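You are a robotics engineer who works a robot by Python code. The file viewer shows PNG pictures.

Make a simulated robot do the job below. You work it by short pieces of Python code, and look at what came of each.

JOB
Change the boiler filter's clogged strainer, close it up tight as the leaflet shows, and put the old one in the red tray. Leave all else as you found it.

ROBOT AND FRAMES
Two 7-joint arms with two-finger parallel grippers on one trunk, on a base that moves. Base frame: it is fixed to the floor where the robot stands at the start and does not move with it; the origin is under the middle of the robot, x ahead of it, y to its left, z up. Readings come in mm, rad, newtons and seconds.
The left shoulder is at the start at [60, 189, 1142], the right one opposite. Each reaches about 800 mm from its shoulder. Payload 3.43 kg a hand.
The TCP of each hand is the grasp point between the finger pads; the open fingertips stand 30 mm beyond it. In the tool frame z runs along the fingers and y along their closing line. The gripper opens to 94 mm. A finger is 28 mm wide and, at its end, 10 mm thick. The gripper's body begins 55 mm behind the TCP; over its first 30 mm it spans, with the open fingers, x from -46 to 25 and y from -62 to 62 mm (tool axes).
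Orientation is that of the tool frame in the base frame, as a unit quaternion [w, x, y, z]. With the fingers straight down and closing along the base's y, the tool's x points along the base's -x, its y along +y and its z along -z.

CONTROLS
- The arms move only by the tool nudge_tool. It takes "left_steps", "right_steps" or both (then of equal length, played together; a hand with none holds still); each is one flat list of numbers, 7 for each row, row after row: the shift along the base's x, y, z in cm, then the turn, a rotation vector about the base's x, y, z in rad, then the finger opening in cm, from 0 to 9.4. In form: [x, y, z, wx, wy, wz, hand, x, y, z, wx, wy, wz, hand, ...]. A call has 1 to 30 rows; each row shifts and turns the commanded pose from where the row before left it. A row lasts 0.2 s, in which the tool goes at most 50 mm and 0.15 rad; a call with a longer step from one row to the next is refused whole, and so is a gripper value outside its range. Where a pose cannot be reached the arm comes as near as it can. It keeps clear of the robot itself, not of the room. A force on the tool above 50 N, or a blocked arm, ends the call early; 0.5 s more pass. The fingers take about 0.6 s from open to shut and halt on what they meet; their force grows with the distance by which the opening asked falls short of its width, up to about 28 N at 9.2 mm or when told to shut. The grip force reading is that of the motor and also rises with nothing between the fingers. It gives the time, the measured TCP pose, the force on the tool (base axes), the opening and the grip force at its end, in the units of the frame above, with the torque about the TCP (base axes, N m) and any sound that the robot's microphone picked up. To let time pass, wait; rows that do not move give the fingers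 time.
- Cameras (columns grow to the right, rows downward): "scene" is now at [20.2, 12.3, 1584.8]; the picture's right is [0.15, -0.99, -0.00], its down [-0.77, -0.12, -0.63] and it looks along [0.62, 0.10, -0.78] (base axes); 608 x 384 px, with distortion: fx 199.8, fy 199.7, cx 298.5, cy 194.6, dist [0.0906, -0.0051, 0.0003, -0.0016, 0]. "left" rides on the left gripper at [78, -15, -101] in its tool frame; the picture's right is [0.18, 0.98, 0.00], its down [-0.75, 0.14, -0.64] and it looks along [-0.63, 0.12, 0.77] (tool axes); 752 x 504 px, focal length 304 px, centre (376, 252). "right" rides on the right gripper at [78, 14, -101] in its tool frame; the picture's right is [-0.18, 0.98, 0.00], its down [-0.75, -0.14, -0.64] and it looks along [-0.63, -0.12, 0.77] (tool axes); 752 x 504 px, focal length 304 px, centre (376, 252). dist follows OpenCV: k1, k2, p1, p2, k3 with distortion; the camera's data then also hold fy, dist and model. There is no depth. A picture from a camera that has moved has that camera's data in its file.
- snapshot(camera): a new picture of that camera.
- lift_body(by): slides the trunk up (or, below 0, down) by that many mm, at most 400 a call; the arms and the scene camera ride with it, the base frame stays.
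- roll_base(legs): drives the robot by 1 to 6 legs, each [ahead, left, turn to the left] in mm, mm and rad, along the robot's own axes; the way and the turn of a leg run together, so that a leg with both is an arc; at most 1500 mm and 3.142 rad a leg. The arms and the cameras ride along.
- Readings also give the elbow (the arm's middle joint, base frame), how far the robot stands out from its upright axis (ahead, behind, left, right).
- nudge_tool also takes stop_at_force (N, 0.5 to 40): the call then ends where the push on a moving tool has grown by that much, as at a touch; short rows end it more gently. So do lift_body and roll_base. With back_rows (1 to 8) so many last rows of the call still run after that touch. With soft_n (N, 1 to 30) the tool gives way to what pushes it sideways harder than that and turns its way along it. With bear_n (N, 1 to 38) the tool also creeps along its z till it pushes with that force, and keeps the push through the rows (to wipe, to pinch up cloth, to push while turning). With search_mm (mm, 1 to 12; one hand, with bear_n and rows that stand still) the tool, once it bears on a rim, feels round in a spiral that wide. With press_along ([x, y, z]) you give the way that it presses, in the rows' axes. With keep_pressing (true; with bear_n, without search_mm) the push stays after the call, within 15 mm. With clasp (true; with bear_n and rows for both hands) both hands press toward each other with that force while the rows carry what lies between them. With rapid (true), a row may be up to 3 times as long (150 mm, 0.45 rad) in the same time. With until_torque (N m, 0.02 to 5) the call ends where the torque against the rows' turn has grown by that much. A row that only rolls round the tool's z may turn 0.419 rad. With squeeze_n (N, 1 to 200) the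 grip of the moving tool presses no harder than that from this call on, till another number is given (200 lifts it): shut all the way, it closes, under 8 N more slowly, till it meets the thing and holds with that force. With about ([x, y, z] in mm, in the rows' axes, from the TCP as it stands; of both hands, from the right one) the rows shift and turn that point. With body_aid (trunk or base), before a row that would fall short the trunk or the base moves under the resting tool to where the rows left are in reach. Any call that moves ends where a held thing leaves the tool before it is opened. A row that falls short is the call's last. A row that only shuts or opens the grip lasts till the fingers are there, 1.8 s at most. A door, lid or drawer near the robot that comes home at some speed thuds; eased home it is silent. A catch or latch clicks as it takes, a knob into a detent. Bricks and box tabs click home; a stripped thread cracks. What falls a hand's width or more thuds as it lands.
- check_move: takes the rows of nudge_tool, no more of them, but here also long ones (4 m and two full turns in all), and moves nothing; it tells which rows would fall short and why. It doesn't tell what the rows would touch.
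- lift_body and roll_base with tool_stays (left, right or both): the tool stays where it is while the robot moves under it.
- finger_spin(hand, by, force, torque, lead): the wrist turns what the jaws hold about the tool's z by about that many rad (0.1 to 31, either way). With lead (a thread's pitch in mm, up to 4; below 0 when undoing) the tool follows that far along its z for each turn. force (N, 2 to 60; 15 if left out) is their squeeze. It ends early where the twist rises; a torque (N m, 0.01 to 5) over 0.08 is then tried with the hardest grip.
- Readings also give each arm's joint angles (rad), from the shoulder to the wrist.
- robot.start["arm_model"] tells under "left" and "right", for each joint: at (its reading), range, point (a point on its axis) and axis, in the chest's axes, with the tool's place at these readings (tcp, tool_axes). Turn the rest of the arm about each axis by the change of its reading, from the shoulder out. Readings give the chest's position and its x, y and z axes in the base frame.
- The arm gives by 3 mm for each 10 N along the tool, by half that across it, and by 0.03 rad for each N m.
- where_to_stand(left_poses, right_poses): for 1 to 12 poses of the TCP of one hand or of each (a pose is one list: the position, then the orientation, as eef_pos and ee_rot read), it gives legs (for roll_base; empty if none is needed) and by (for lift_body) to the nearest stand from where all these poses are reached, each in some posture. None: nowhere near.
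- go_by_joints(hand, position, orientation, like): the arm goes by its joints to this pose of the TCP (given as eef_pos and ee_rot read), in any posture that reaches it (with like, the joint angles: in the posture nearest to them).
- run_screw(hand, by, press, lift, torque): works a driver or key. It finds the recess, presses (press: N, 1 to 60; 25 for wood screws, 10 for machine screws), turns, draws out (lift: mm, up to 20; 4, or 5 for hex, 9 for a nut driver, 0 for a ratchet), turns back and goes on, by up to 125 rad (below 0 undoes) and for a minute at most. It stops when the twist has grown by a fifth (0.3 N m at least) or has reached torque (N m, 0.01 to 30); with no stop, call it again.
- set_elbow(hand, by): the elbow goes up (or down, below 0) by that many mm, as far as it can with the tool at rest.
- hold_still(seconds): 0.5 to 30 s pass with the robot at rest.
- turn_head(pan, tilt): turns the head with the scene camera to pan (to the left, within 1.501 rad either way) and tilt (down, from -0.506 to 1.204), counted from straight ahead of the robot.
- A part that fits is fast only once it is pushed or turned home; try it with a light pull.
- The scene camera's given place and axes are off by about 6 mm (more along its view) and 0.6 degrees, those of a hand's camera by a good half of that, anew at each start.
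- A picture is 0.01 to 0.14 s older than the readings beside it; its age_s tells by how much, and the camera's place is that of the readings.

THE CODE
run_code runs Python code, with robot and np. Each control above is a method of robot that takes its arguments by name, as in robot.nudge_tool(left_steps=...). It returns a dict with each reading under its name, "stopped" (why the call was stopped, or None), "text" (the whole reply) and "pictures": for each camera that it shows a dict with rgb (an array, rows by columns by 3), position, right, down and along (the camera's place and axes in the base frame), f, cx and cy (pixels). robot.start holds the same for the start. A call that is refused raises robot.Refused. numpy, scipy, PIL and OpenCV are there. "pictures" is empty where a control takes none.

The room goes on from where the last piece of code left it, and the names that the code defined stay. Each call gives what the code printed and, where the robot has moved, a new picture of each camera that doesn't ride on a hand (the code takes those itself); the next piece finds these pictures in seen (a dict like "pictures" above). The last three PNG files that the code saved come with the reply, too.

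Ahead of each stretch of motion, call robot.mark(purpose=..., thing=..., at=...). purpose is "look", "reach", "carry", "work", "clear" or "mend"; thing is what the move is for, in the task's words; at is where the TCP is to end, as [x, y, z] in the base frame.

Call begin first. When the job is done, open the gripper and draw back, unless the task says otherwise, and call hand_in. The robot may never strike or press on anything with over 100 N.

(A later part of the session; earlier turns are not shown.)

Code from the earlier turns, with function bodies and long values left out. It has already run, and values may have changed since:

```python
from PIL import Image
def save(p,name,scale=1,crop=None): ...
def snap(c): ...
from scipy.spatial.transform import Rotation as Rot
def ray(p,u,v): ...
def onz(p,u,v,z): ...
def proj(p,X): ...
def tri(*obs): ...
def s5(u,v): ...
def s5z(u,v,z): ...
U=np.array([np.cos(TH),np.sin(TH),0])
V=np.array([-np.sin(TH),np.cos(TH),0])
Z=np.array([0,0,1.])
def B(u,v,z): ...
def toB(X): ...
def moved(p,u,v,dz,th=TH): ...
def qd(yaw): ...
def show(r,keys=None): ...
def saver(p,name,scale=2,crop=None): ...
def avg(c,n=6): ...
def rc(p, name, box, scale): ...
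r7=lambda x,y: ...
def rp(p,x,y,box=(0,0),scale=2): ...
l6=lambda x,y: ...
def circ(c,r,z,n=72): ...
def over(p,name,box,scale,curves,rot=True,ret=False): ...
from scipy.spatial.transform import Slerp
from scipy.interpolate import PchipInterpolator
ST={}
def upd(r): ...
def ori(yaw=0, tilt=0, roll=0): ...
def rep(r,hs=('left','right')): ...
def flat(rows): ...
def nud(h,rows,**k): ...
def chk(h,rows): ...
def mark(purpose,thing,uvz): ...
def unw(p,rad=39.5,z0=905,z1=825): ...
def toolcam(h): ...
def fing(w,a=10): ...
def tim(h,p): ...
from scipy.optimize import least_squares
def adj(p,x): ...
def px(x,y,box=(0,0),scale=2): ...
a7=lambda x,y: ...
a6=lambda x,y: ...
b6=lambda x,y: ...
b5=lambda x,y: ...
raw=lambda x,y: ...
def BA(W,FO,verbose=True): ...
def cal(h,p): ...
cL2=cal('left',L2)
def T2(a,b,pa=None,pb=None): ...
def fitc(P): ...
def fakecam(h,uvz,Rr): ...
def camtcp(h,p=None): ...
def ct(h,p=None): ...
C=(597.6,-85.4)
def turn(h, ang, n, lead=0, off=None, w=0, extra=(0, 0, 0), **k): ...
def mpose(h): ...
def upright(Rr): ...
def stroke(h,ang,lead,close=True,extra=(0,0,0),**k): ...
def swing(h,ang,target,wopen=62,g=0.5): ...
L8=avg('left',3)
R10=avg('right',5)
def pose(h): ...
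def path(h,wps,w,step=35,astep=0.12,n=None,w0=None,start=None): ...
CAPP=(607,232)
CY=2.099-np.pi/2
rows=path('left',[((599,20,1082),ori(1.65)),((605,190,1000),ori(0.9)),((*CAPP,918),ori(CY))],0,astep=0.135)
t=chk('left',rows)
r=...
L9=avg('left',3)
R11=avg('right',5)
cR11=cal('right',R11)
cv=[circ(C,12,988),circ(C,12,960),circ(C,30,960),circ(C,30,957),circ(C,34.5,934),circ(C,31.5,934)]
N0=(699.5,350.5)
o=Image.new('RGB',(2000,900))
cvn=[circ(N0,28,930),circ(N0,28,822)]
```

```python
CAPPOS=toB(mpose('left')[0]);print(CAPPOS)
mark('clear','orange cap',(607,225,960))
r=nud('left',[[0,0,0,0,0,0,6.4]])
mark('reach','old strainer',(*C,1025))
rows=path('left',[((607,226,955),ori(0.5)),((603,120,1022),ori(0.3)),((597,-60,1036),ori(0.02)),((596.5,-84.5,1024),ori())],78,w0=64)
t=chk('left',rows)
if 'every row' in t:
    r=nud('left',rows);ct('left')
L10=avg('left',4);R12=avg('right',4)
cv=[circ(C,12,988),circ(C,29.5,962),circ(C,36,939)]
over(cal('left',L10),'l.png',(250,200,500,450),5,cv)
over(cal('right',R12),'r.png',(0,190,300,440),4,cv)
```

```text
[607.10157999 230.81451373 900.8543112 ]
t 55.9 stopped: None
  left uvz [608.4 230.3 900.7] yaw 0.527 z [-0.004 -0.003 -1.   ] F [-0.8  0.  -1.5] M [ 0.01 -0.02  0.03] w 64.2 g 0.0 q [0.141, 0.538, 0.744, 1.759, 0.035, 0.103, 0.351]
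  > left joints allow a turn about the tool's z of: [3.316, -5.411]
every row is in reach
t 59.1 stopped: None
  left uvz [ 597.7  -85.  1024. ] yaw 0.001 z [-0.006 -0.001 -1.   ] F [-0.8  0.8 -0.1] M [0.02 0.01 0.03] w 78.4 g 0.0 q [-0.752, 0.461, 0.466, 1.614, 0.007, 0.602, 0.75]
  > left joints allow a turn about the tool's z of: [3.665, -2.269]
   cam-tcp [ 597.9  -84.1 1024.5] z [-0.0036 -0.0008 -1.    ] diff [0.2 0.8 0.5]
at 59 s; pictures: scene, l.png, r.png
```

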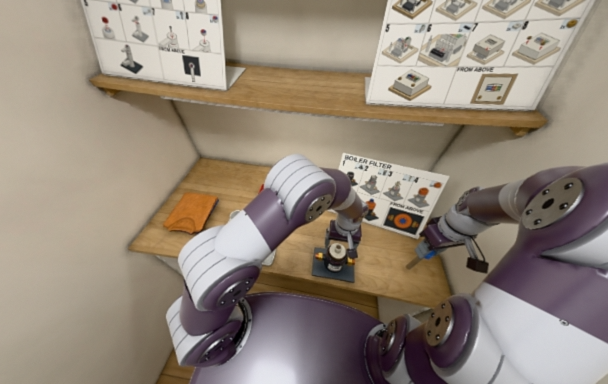

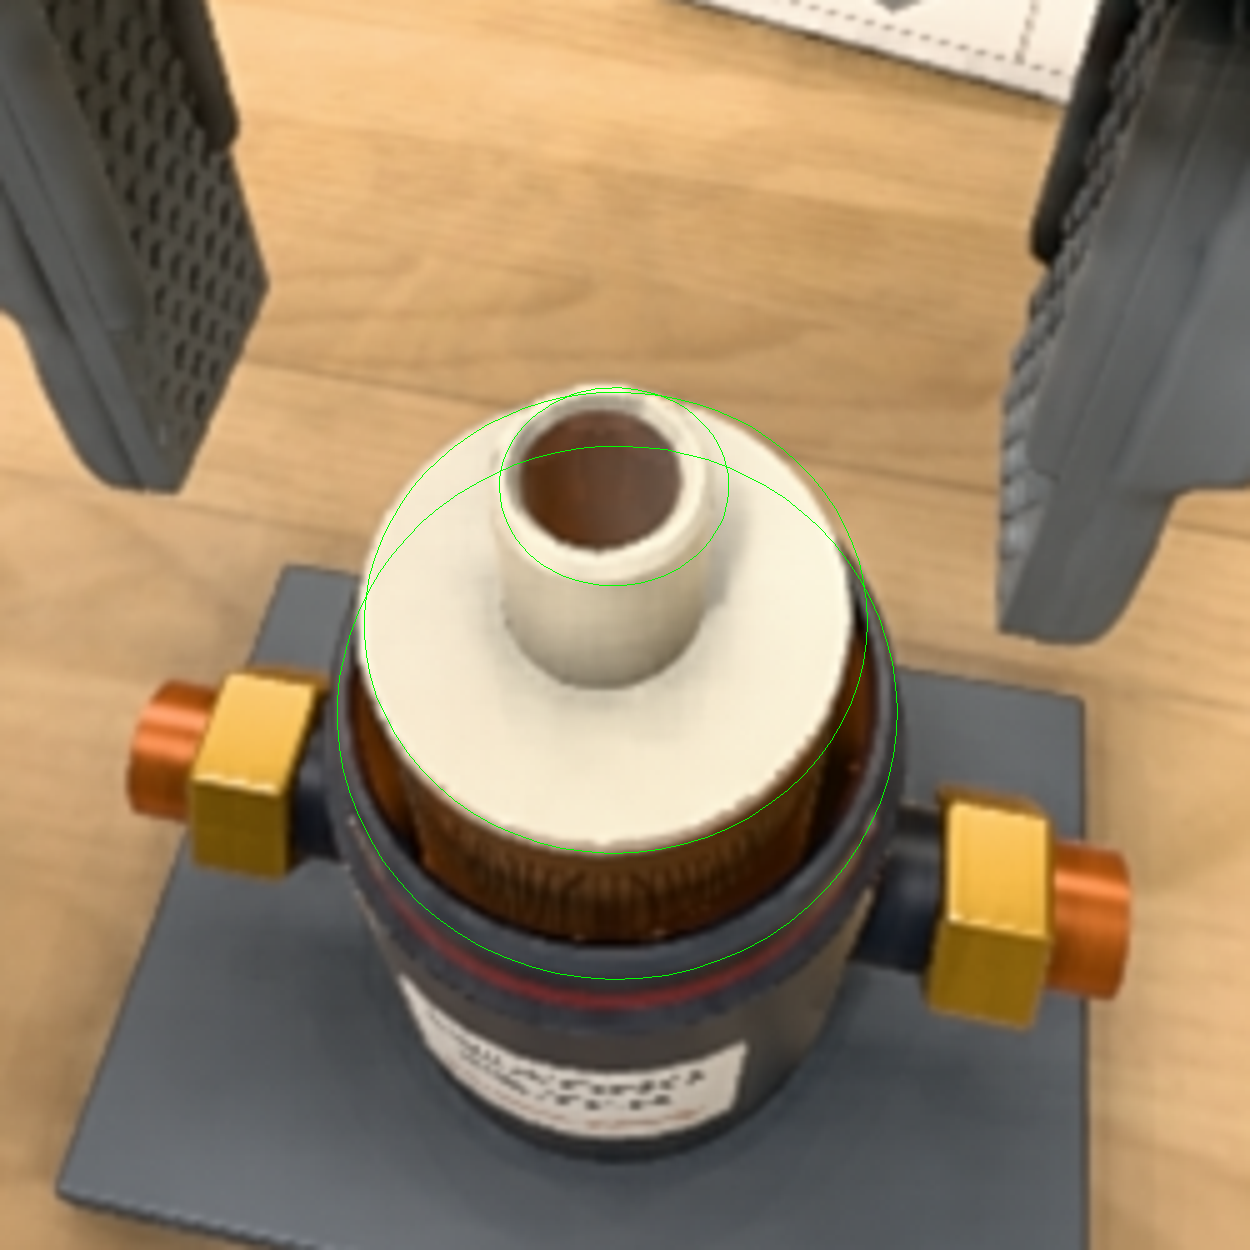

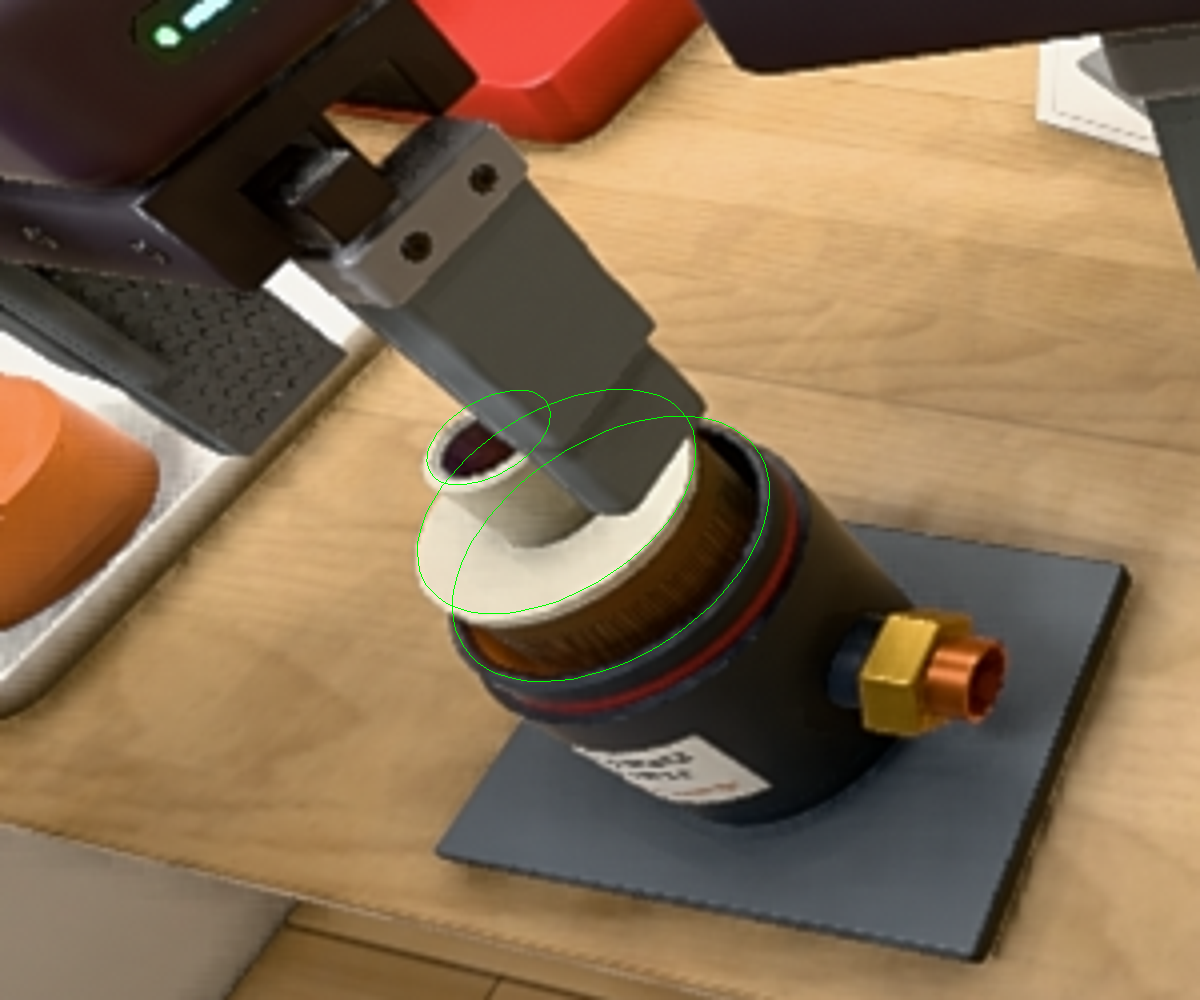

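```python
mark('reach','old strainer',(597.2,-84.3,972))
rows=path('left',[((597.0,-84.4,972.5),ori())],72,step=18,w0=78)
r=nud('left',rows);ct('left')
r=nud('left',[[0,0,0,0,0,0,0]],squeeze_n=15)
L11=avg('left',3)
mark('carry','old strainer with the sleeve',(597.2,-84.3,985))
r=nud('left',[[0,0,0.4,0,0,0,0]]*3,stop_at_force=8);ct('left')
L12=avg('left',3);R13=avg('right',4)
o=Image.new('RGB',(2000,1000))
o.paste(over(cal('left',L11),'',(250,200,500,450),4,[],ret=True),(0,0))
o.paste(over(cal('left',L12),'',(250,200,500,450),4,[],ret=True),(1000,0));o.save('l.png')
over(cal('right',R13),'r.png',(40,230,300,440),5,[])
```

```text
t 60.4 stopped: None
  left uvz [597.2 -85.2 970.9] yaw -0.005 z [ 0.004 -0.002 -1.   ] F [-0.8  0.3 -0.9] M [-0.02  0.    0.01] w 72.3 g 0.1 q [-0.752, 0.567, 0.52, 1.574, -0.003, 0.475, 0.754]
  > left joints allow a turn about the tool's z of: [3.665, -2.269]
   cam-tcp [596.6 -84.2 971.7] z [ 0.0044 -0.0025 -1.    ] diff [-0.6  1.   0.8]
t 61.4 stopped: None
  left uvz [596.9 -84.9 971.6] yaw -0.003 z [ 0.     0.002 -1.   ] F [-0.2  0.3 -0.1] M [-0.01 -0.05 -0.01] w 57.7 g 13.3 q [-0.752, 0.569, 0.517, 1.571, -0.003, 0.483, 0.754]
  > left joints allow a turn about the tool's z of: [3.665, -2.269]
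t 62.5 stopped: None
  left uvz [598.9 -86.5 984.4] yaw -0.003 z [ 0.     0.002 -1.   ] F [-0.1 -0.6 -1.6] M [ 0.03  0.02 -0.02] w 57.4 g 13.6 q [-0.752, 0.545, 0.504, 1.58, -0.002, 0.513, 0.752]
  > left joints allow a turn about the tool's z of: [3.665, -2.269]
   cam-tcp [597.7 -85.8 984.5] z [-0.0012  0.0012 -1.    ] diff [-1.1  0.7  0.1]
at 63 s; pictures: scene, l.png, r.png
```

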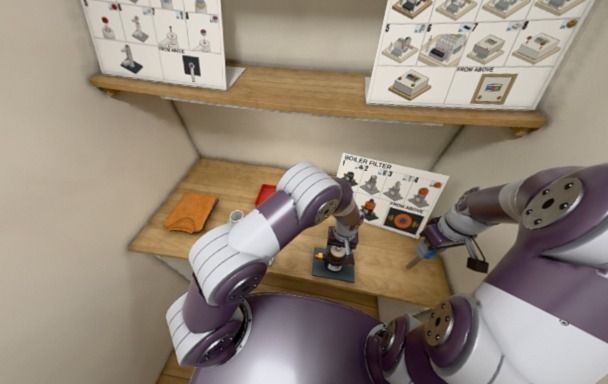

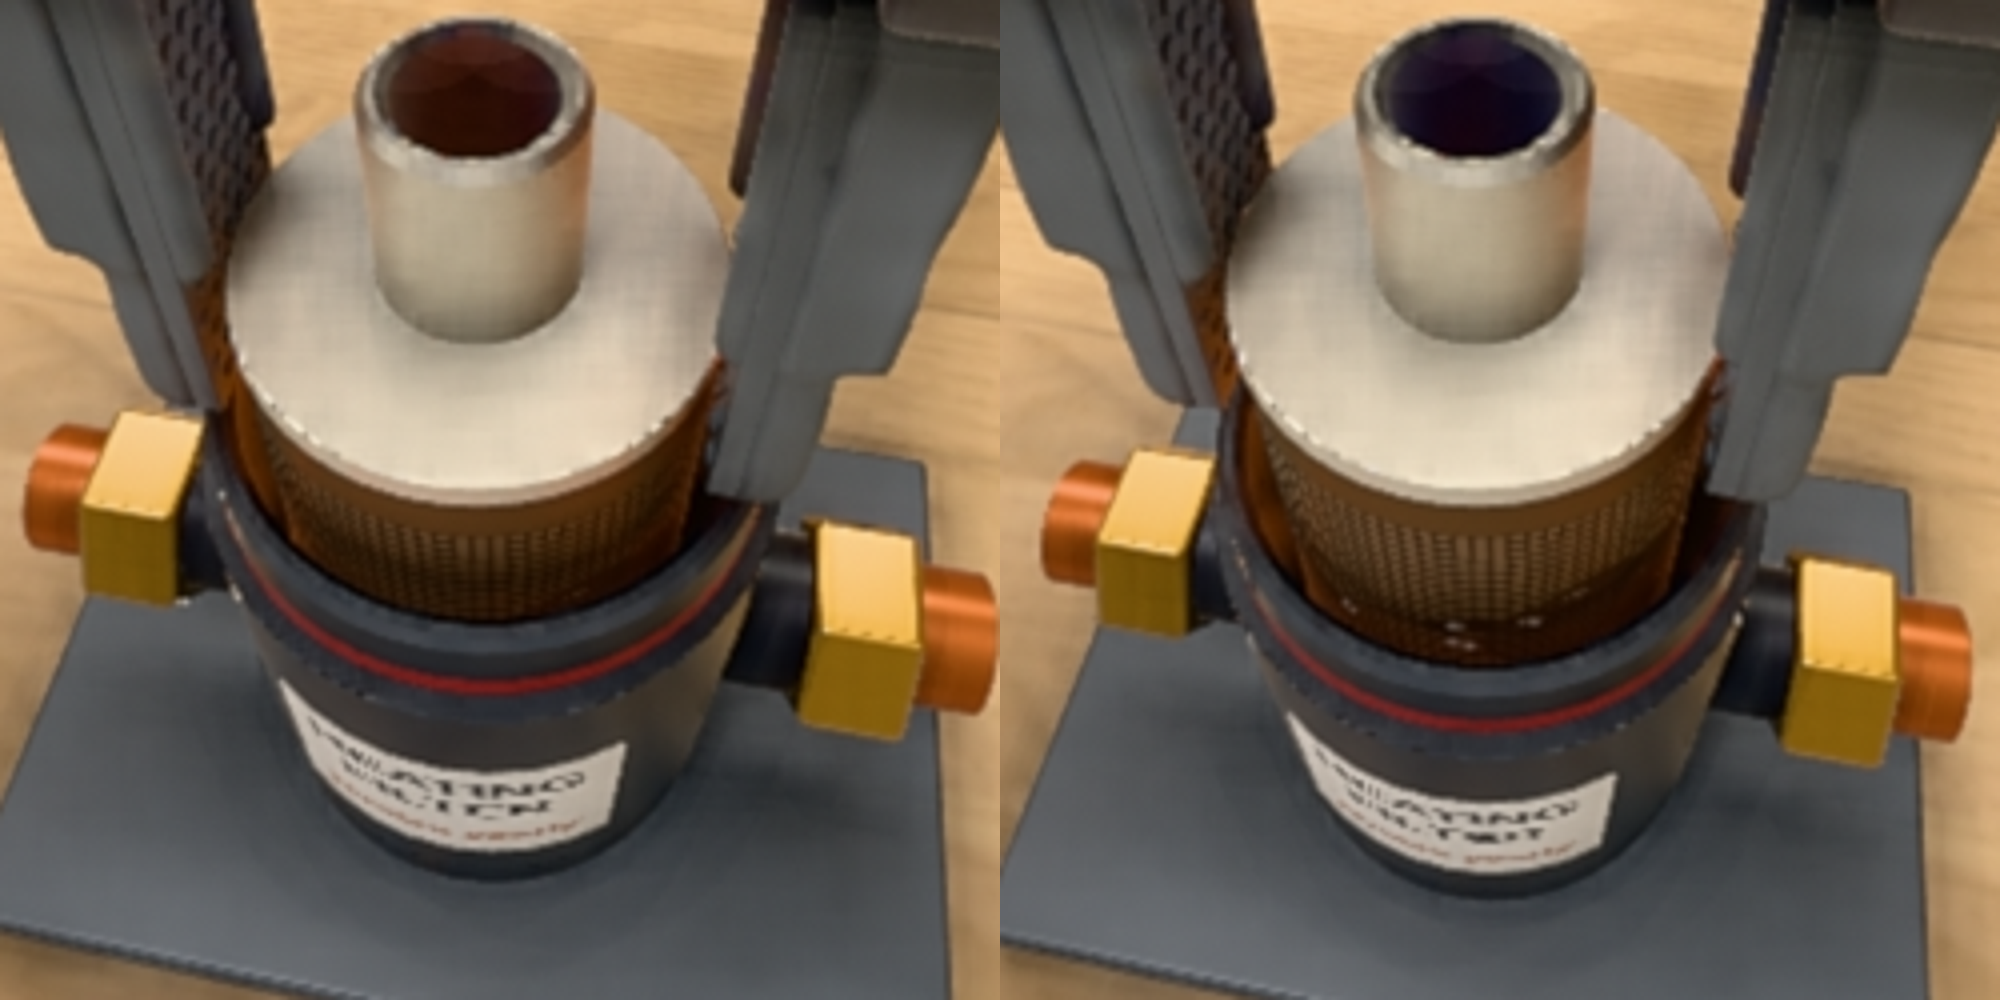

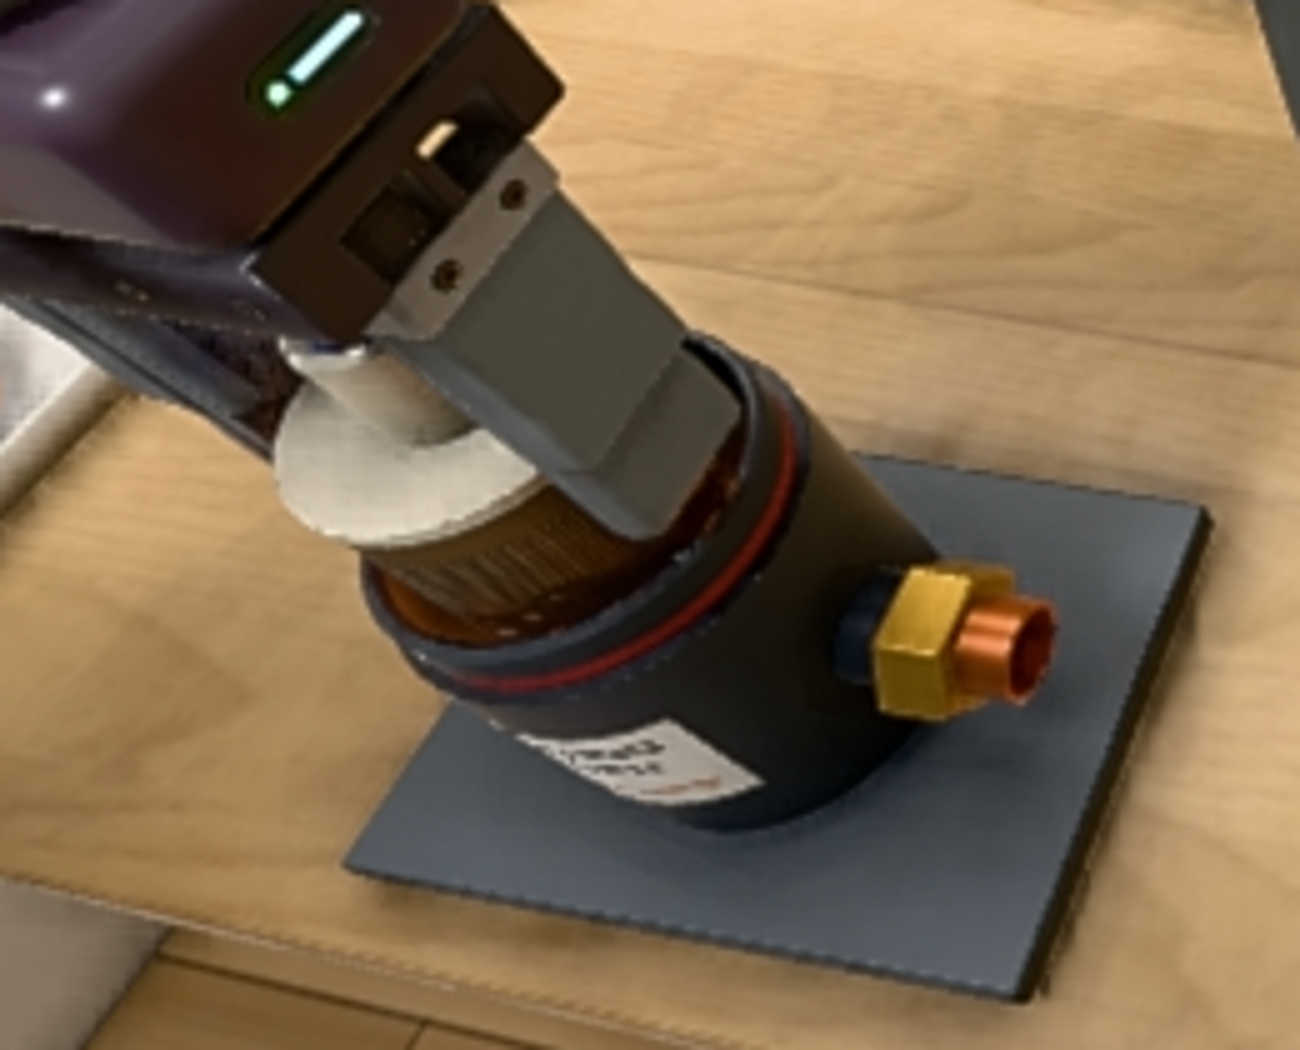

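```python
mark('carry','old strainer with the sleeve',(597.3,-85,1084))
r=nud('left',[[-0.01,0.02,d,0,0,0,0] for d in (1.2,2.2,2.6,2.5,1.5)]);ct('left')
L13=avg('left',3);R14=avg('right',4)
over(cal('left',L13),'l.png',(250,200,500,500),4,[circ(C,36.5,939),circ(C,33.5,939)])
over(cal('right',R14),'r.png',(0,190,300,440),5,[circ(C,36.5,939),circ(C,33.5,939)])
```

```text
t 64.7 stopped: None
  left uvz [ 596.5  -83.4 1082.8] yaw -0.003 z [ 0.     0.002 -1.   ] F [ 1.1 -0.2 -0.8] M [0.01 0.04 0.  ] w 57.4 g 12.7 q [-0.752, 0.353, 0.407, 1.641, -0.002, 0.742, 0.752]
  > left joints allow a turn about the tool's z of: [3.665, -2.269]
   cam-tcp [ 596.3  -83.1 1080.9] z [ 0.0007  0.0019 -1.    ] diff [-0.2  0.3 -1.9]
at 65 s; pictures: scene, l.png, r.png
```

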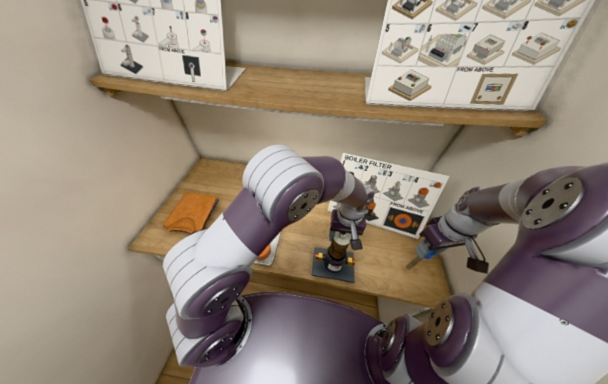

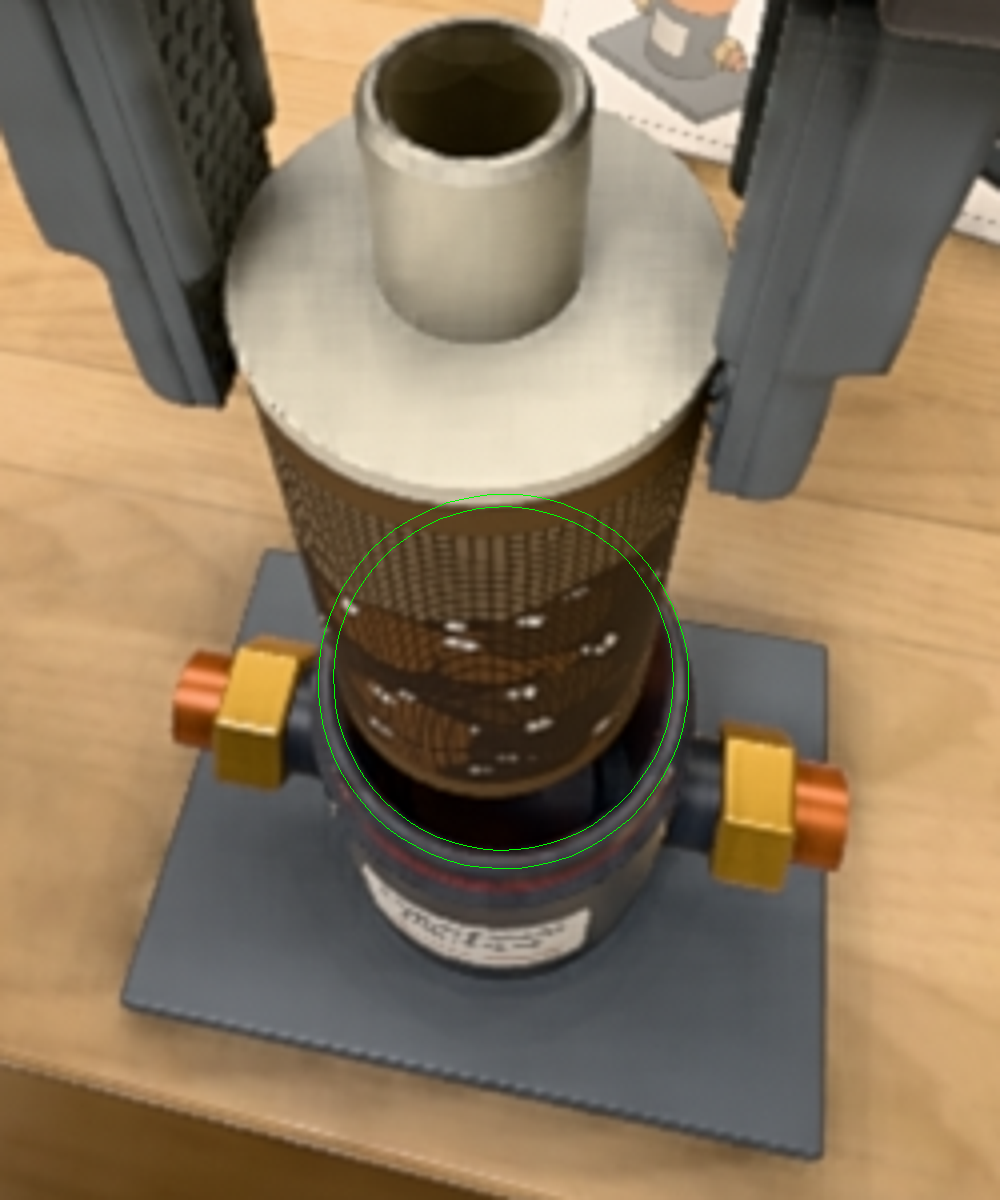

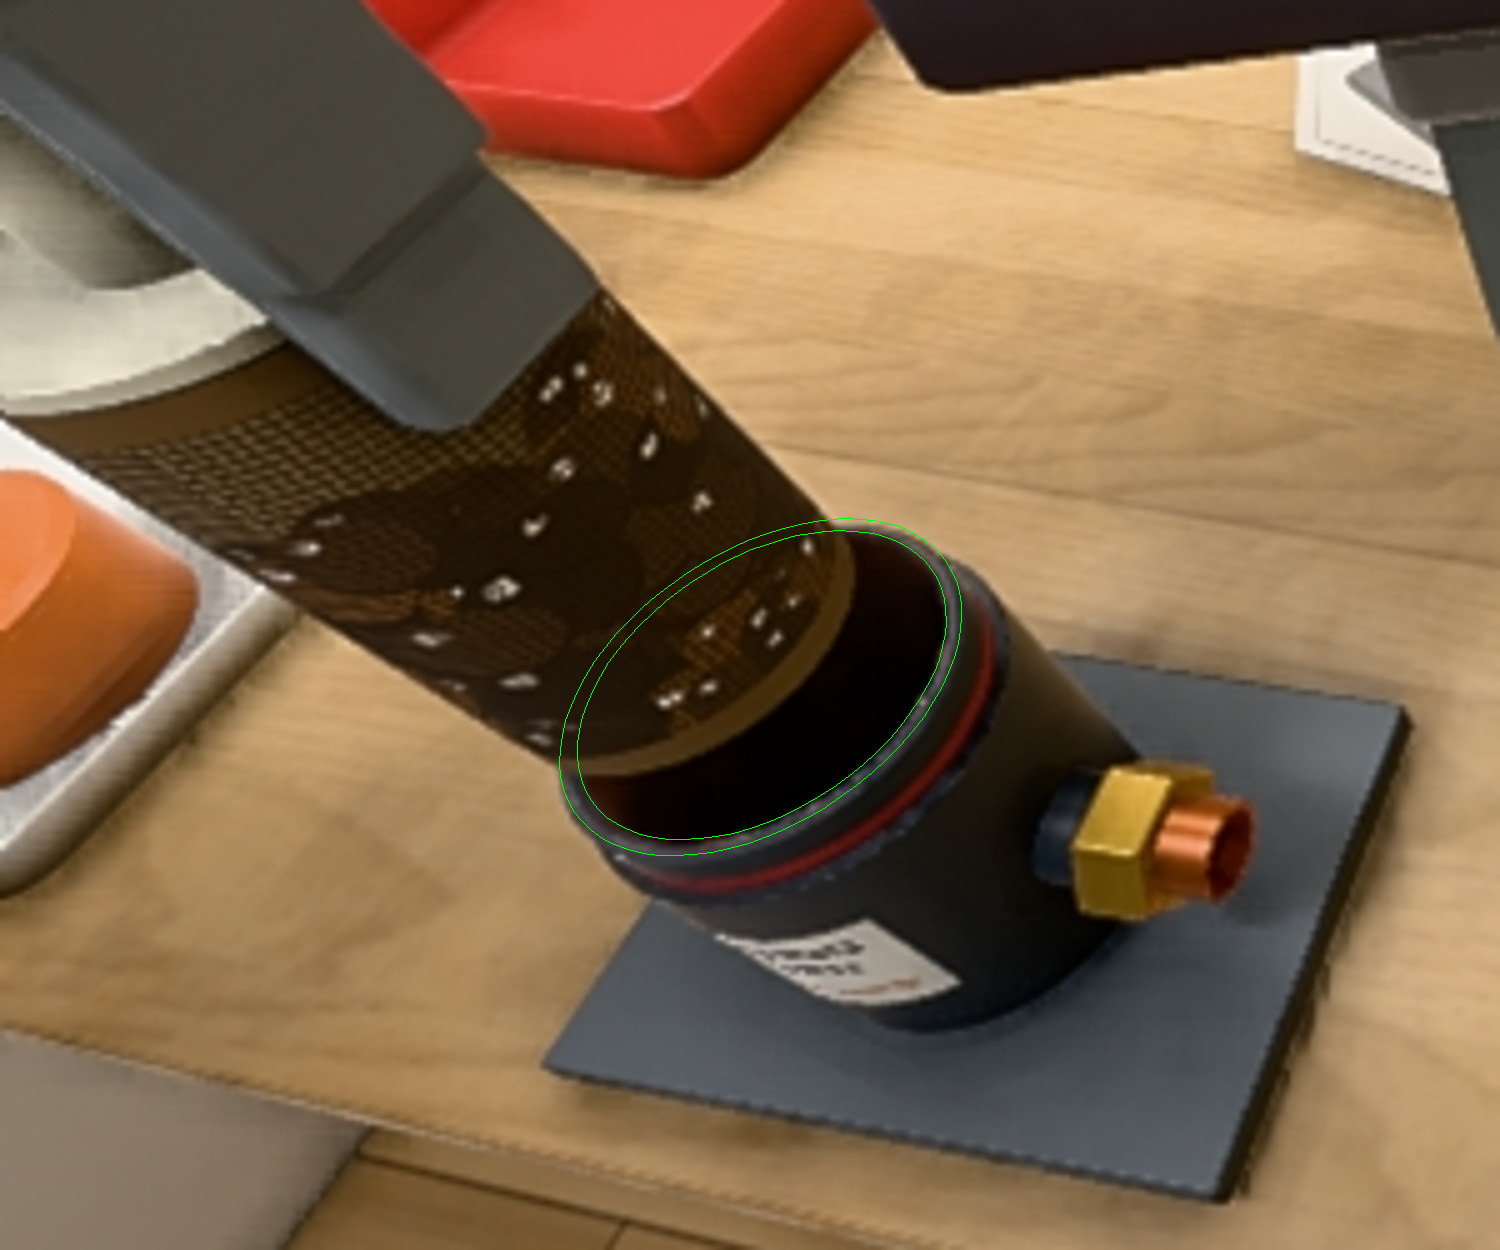

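```python
OP=(712,224)
mark('carry','old strainer with the sleeve',(*OP,943))
rows=path('left',[((630,0,1080),ori()),((705,195,1020),ori()),((*OP,955),ori())],0,step=34)
t=chk('left',rows)
if 'every row' in t:
    r=nud('left',rows);ct('left')
    r=nud('left',[[0,0,-0.3,0,0,0,0]]*7,stop_at_force=3);ct('left')
L14=avg('left',3);R15=avg('right',4)
saver(L14,'l.png')
over(cal('right',R15),'r.png',(0,130,300,440),4,[])
```

```text
every row is in reach
t 68.3 stopped: None
  left uvz [713.3 224.3 957.1] yaw -0.003 z [ 0.     0.002 -1.   ] F [ 0.2 -0.3 -1.6] M [-0.02 -0.03  0.05] w 57.4 g 13.0 q [0.087, 0.625, 0.522, 1.515, -0.002, 0.478, -0.089]
  > left joints allow a turn about the tool's z of: [2.793, -2.967]
   cam-tcp [712.7 225.1 957. ] z [ 0.0022  0.0009 -1.    ] diff [-0.6  0.8 -0.1]
t 69.8 stopped: stopped in row 5 (left hand): the force on the tool changed by as much as was asked; the commanded pose now lies on the row's line, as far along as the tool got
  left uvz [712.8 222.8 945.4] yaw -0.003 z [ 0.  0. -1.] F [-0.7 -0.2  0.1] M [-0.   -0.02  0.01] w 57.4 g 13.2 q [0.086, 0.648, 0.531, 1.504, -0.002, 0.457, -0.086]
  > left joints allow a turn about the tool's z of: [2.793, -2.967]
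  > stopped in row 5 (left hand): the force on the tool changed by as much as was asked; the commanded pose now lies on the row's line, as far along as the tool got
   cam-tcp [711.1 223.4 945. ] z [ 0.0011  0.0008 -1.    ] diff [-1.7  0.5 -0.4]
at 70 s; pictures: scene, l.png, r.png
```

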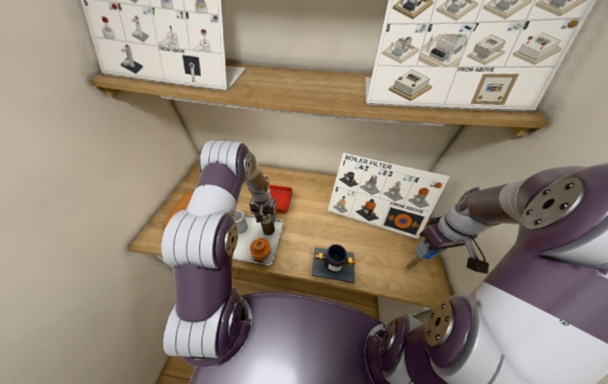

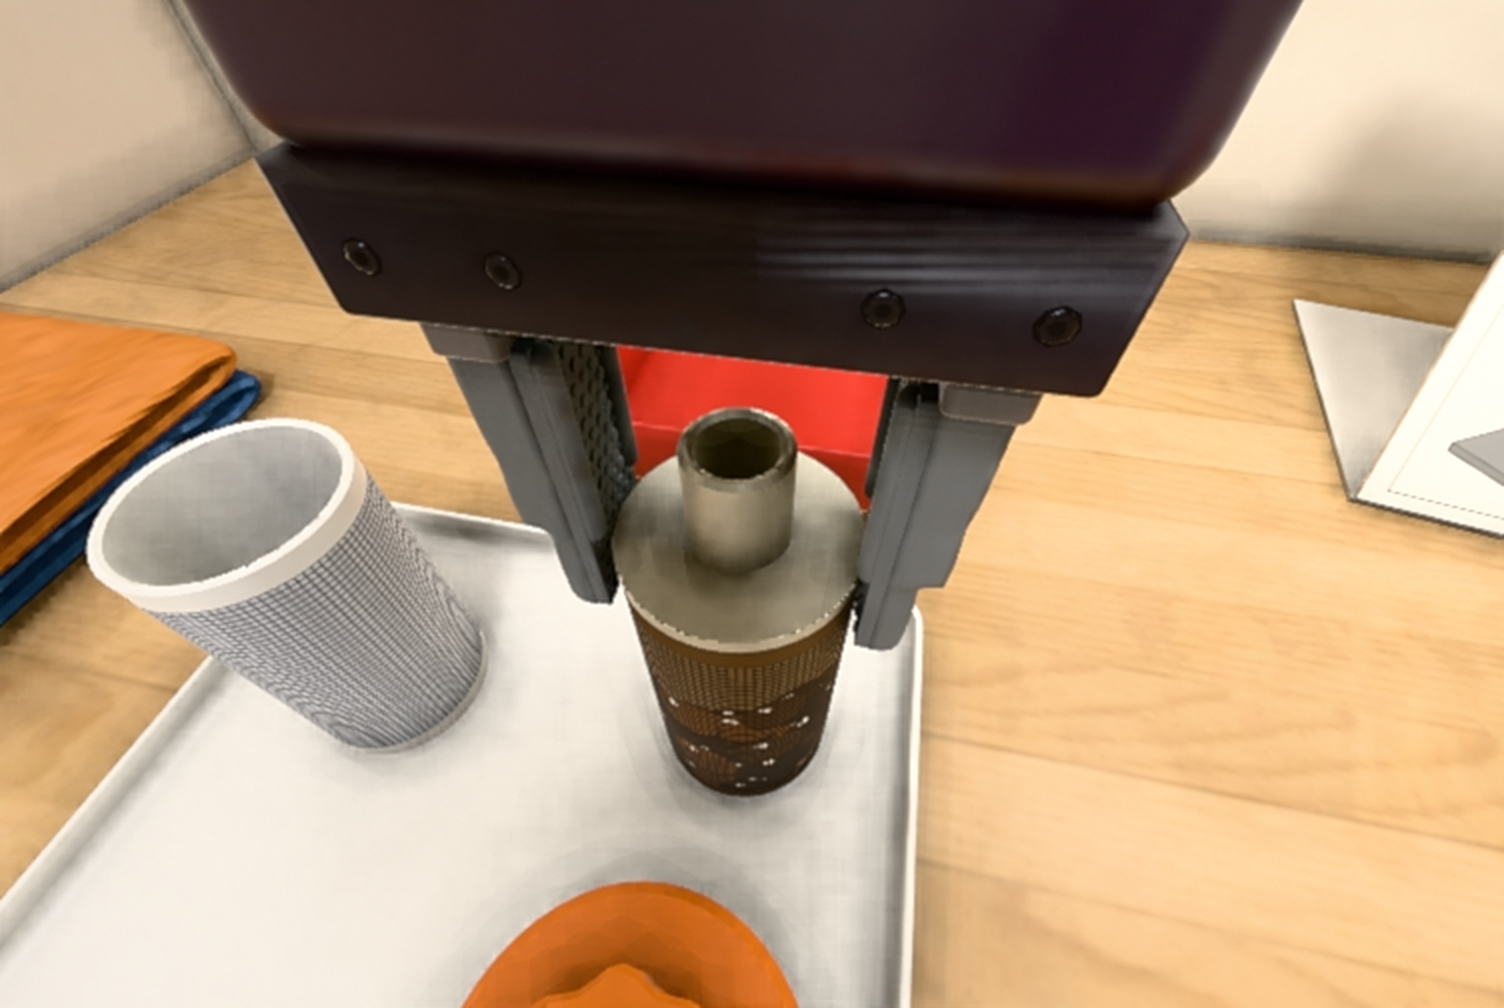

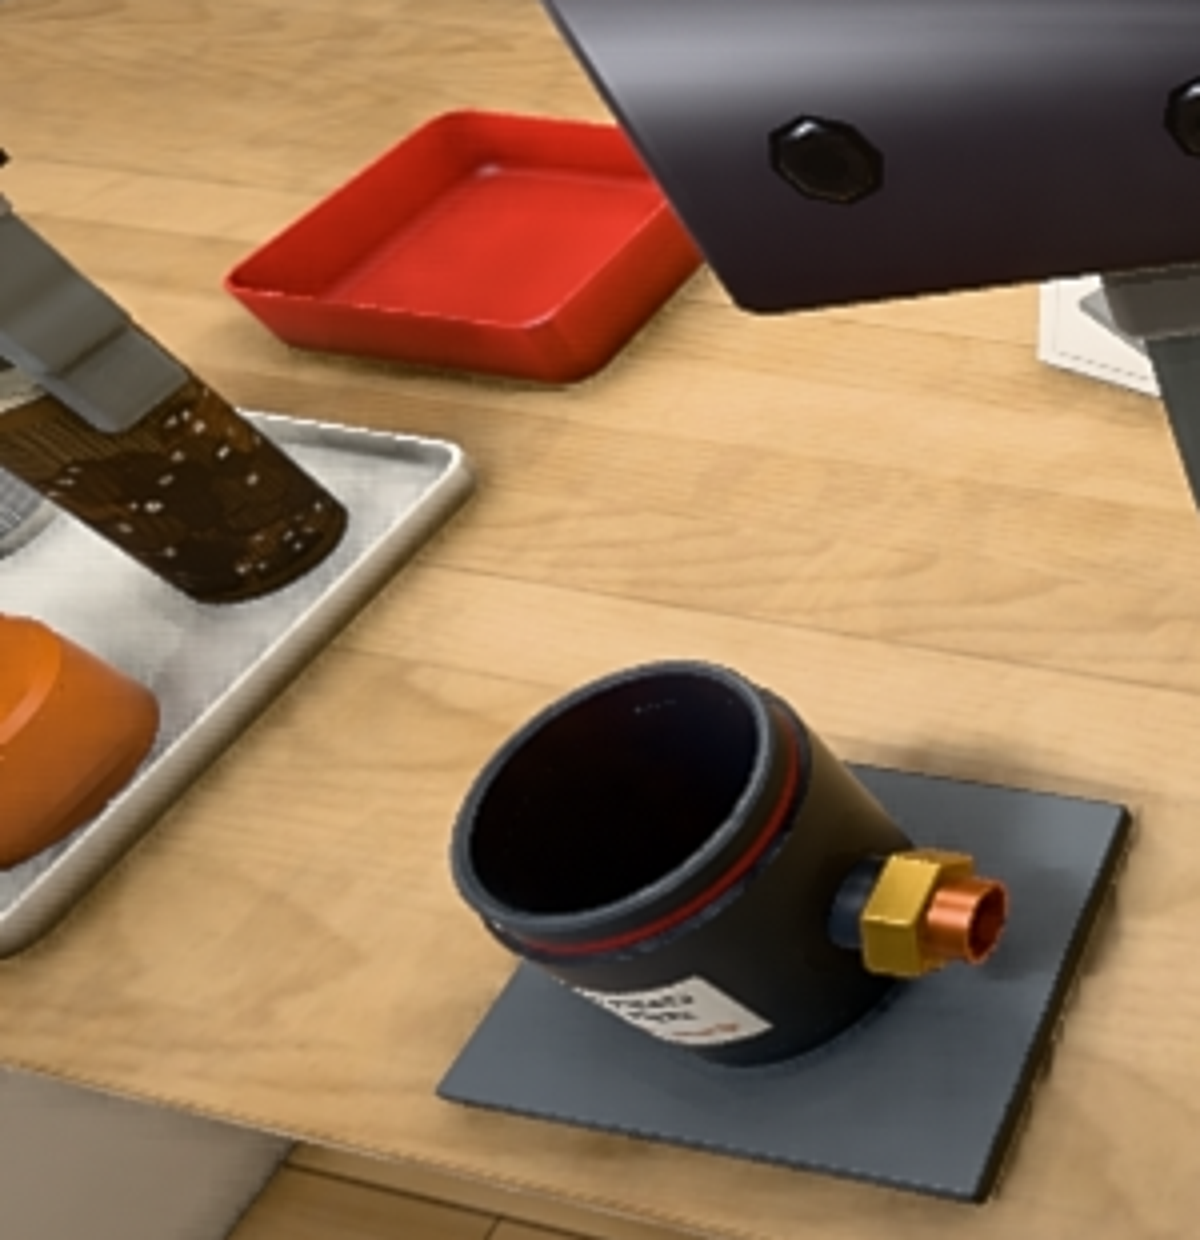

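```python
OPOS=toB(mpose('left')[0]);print(OPOS)
def fitcirc(obs,x0,fix=None):
    # obs: list of (cam, [pixel]) on one level circle; x=(u,v,z,r)
    fix=fix or {}
    free=[i for i in range(4) if i not in fix]
    def full(y):
        x=np.array(x0,float);x[free]=y
        for i in fix:x[i]=fix[i]
        return x
    def res(y):
        x=full(y);out=[]
        for p,pts in obs:
            for uv in pts: out.append(np.linalg.norm(toB(onz(p,*uv,x[2]))[:2]-x[:2])-x[3])
        return out
    s=least_squares(res,np.array(x0,float)[free]);return full(s.x).round(1),np.abs(s.fun).max().round(2)
cL14=cal('left',L14)
N0=(700,350.5)
over(cL14,'l.png',(30,195,260,390),6,[circ(N0,29,932.5),circ(N0,26,932.5),circ(N0,29,822)])
```

```text
[711.96836957 223.09214363 945.1969982 ]
at 70 s; pictures: l.png
```

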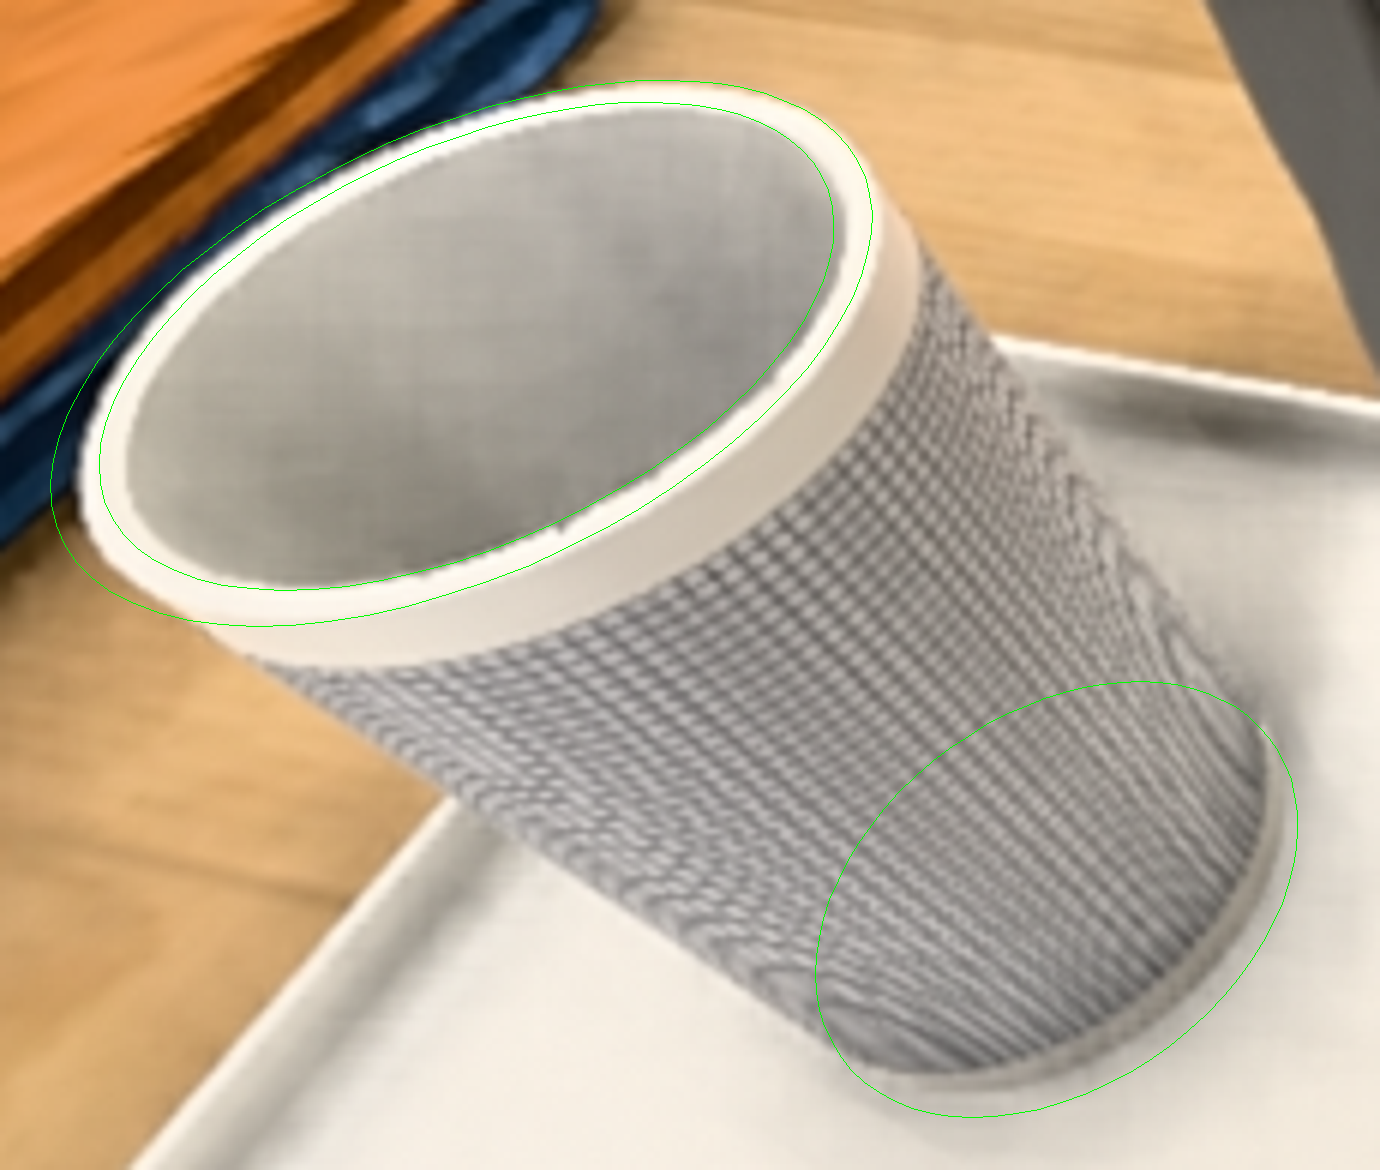

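```python
N0=(700.2,349.7)
mark('clear','old strainer',(712,224,1000))
r=nud('left',[[0,0,0,0,0,0,7.8]])
mark('reach','new strainer',(*N0,945))
rows=path('left',[((712,224,990),ori()),((709,255,1008),ori()),((702,332,1000),ori()),((*N0,972),ori()),((*N0,945.5),ori())],78,step=26)
print((np.cumsum(rows[:,:3],0)*10+mpose('left')[0])@np.array([U,V,Z]).T)
t=chk('left',rows)
if 'every row' in t:
    r=nud('left',rows);ct('left')
L15=avg('left',3)
over(cal('left',L15),'l.png',(250,200,500,450),4,[circ(N0,29,932.5),circ(N0,26,932.5),circ(N0,29,822)])
```

```text
t 70.5 stopped: None
  left uvz [711.9 222.8 945.1] yaw -0.003 z [ 0.     0.002 -1.   ] F [0.4 0.2 0.4] M [-0.03 -0.04  0.02] w 78.6 g 0.1 q [0.087, 0.648, 0.531, 1.504, -0.002, 0.457, -0.087]
  > left joints allow a turn about the tool's z of: [2.793, -2.967]
[[ 712.02281199  223.48349567  961.67846367]
 [ 712.00732956  223.83563697  985.04227235]
 [ 710.95126238  234.80396131 1001.56787993]
 [ 708.51044427  260.23918267 1007.95905213]
 [ 706.1940523   285.86020946 1006.82308498]
 [ 703.88302479  311.74578543 1004.13882183]
 [ 701.97391014  332.26471787  999.91337532]
 [ 700.39107149  347.85598167  980.64719714]
 [ 700.2         349.7         956.86502035]
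 [ 700.2         349.7         945.5       ]]
every row is in reach
t 72.9 stopped: None
  left uvz [701.  349.  946.7] yaw 0.003 z [ 0.002 -0.    -1.   ] F [0.2 0.3 0. ] M [0.01 0.01 0.  ] w 78.6 g 0.0 q [0.387, 0.693, 0.501, 1.436, 0.005, 0.506, -0.386]
  > left joints allow a turn about the tool's z of: [2.618, -3.316]
   cam-tcp [699.7 349.1 945.8] z [ 0.004 -0.001 -1.   ] diff [-1.4  0.  -0.9]
at 73 s; pictures: scene, l.png
```

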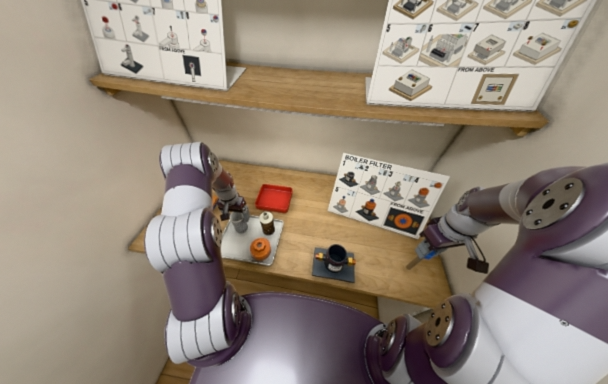

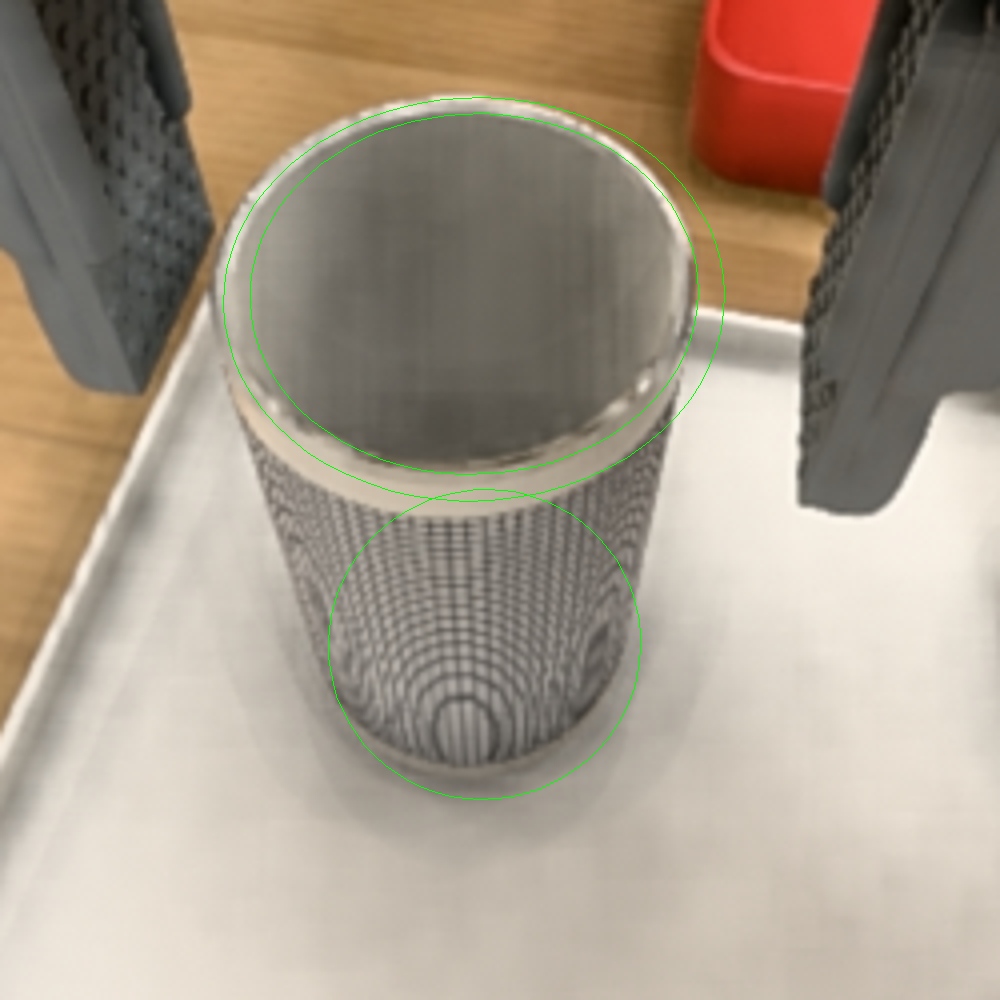

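```python
r=nud('left',[[*(B(0.3,2.6,-0.8)/10),0,0,0,6.8],[0,0,0,0,0,0,0]],squeeze_n=15);ct('left')
L16=avg('left',2)
mark('carry','new strainer',(*C,972))
rows=path('left',[((700,351,1010),ori()),((685,300,1090),ori()),((640,110,1105),ori()),((600,-60,1092),ori()),((597.3,-85,1074),ori())],0,step=36)
print(((np.cumsum(rows[:,:3],0)*10+mpose('left')[0])@np.array([U,V,Z]).T).round())
t=chk('left',rows)
over(cal('left',L16),'l.png',(250,200,500,450),4,[])
```

```text
t 74.3 stopped: None
  left uvz [700.7 351.2 944.6] yaw 0.003 z [ 0.004  0.002 -1.   ] F [-0.  -0.1  0.2] M [ 0.03 -0.01 -0.03] w 57.2 g 13.9 q [0.393, 0.698, 0.501, 1.431, 0.005, 0.504, -0.391]
  > left joints allow a turn about the tool's z of: [2.618, -3.316]
   cam-tcp [701.6 352.4 944.5] z [ 0.0046 -0.0019 -1.    ] diff [ 0.9  1.2 -0.1]
[[ 701.  352.  965.]
 [ 700.  351. 1000.]
 [ 698.  346. 1034.]
 [ 692.  326. 1070.]
 [ 685.  301. 1090.]
 [ 678.  274. 1095.]
 [ 671.  242. 1099.]
 [ 662.  206. 1102.]
 [ 654.  168. 1104.]
 [ 645.  131. 1105.]
 [ 637.   96. 1105.]
 [ 628.   61. 1104.]
 [ 619.   26. 1102.]
 [ 611.   -9. 1099.]
 [ 603.  -42. 1095.]
 [ 598.  -72. 1085.]
 [ 597.  -85. 1074.]]
every row is in reach
at 74 s; pictures: scene, l.png
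```

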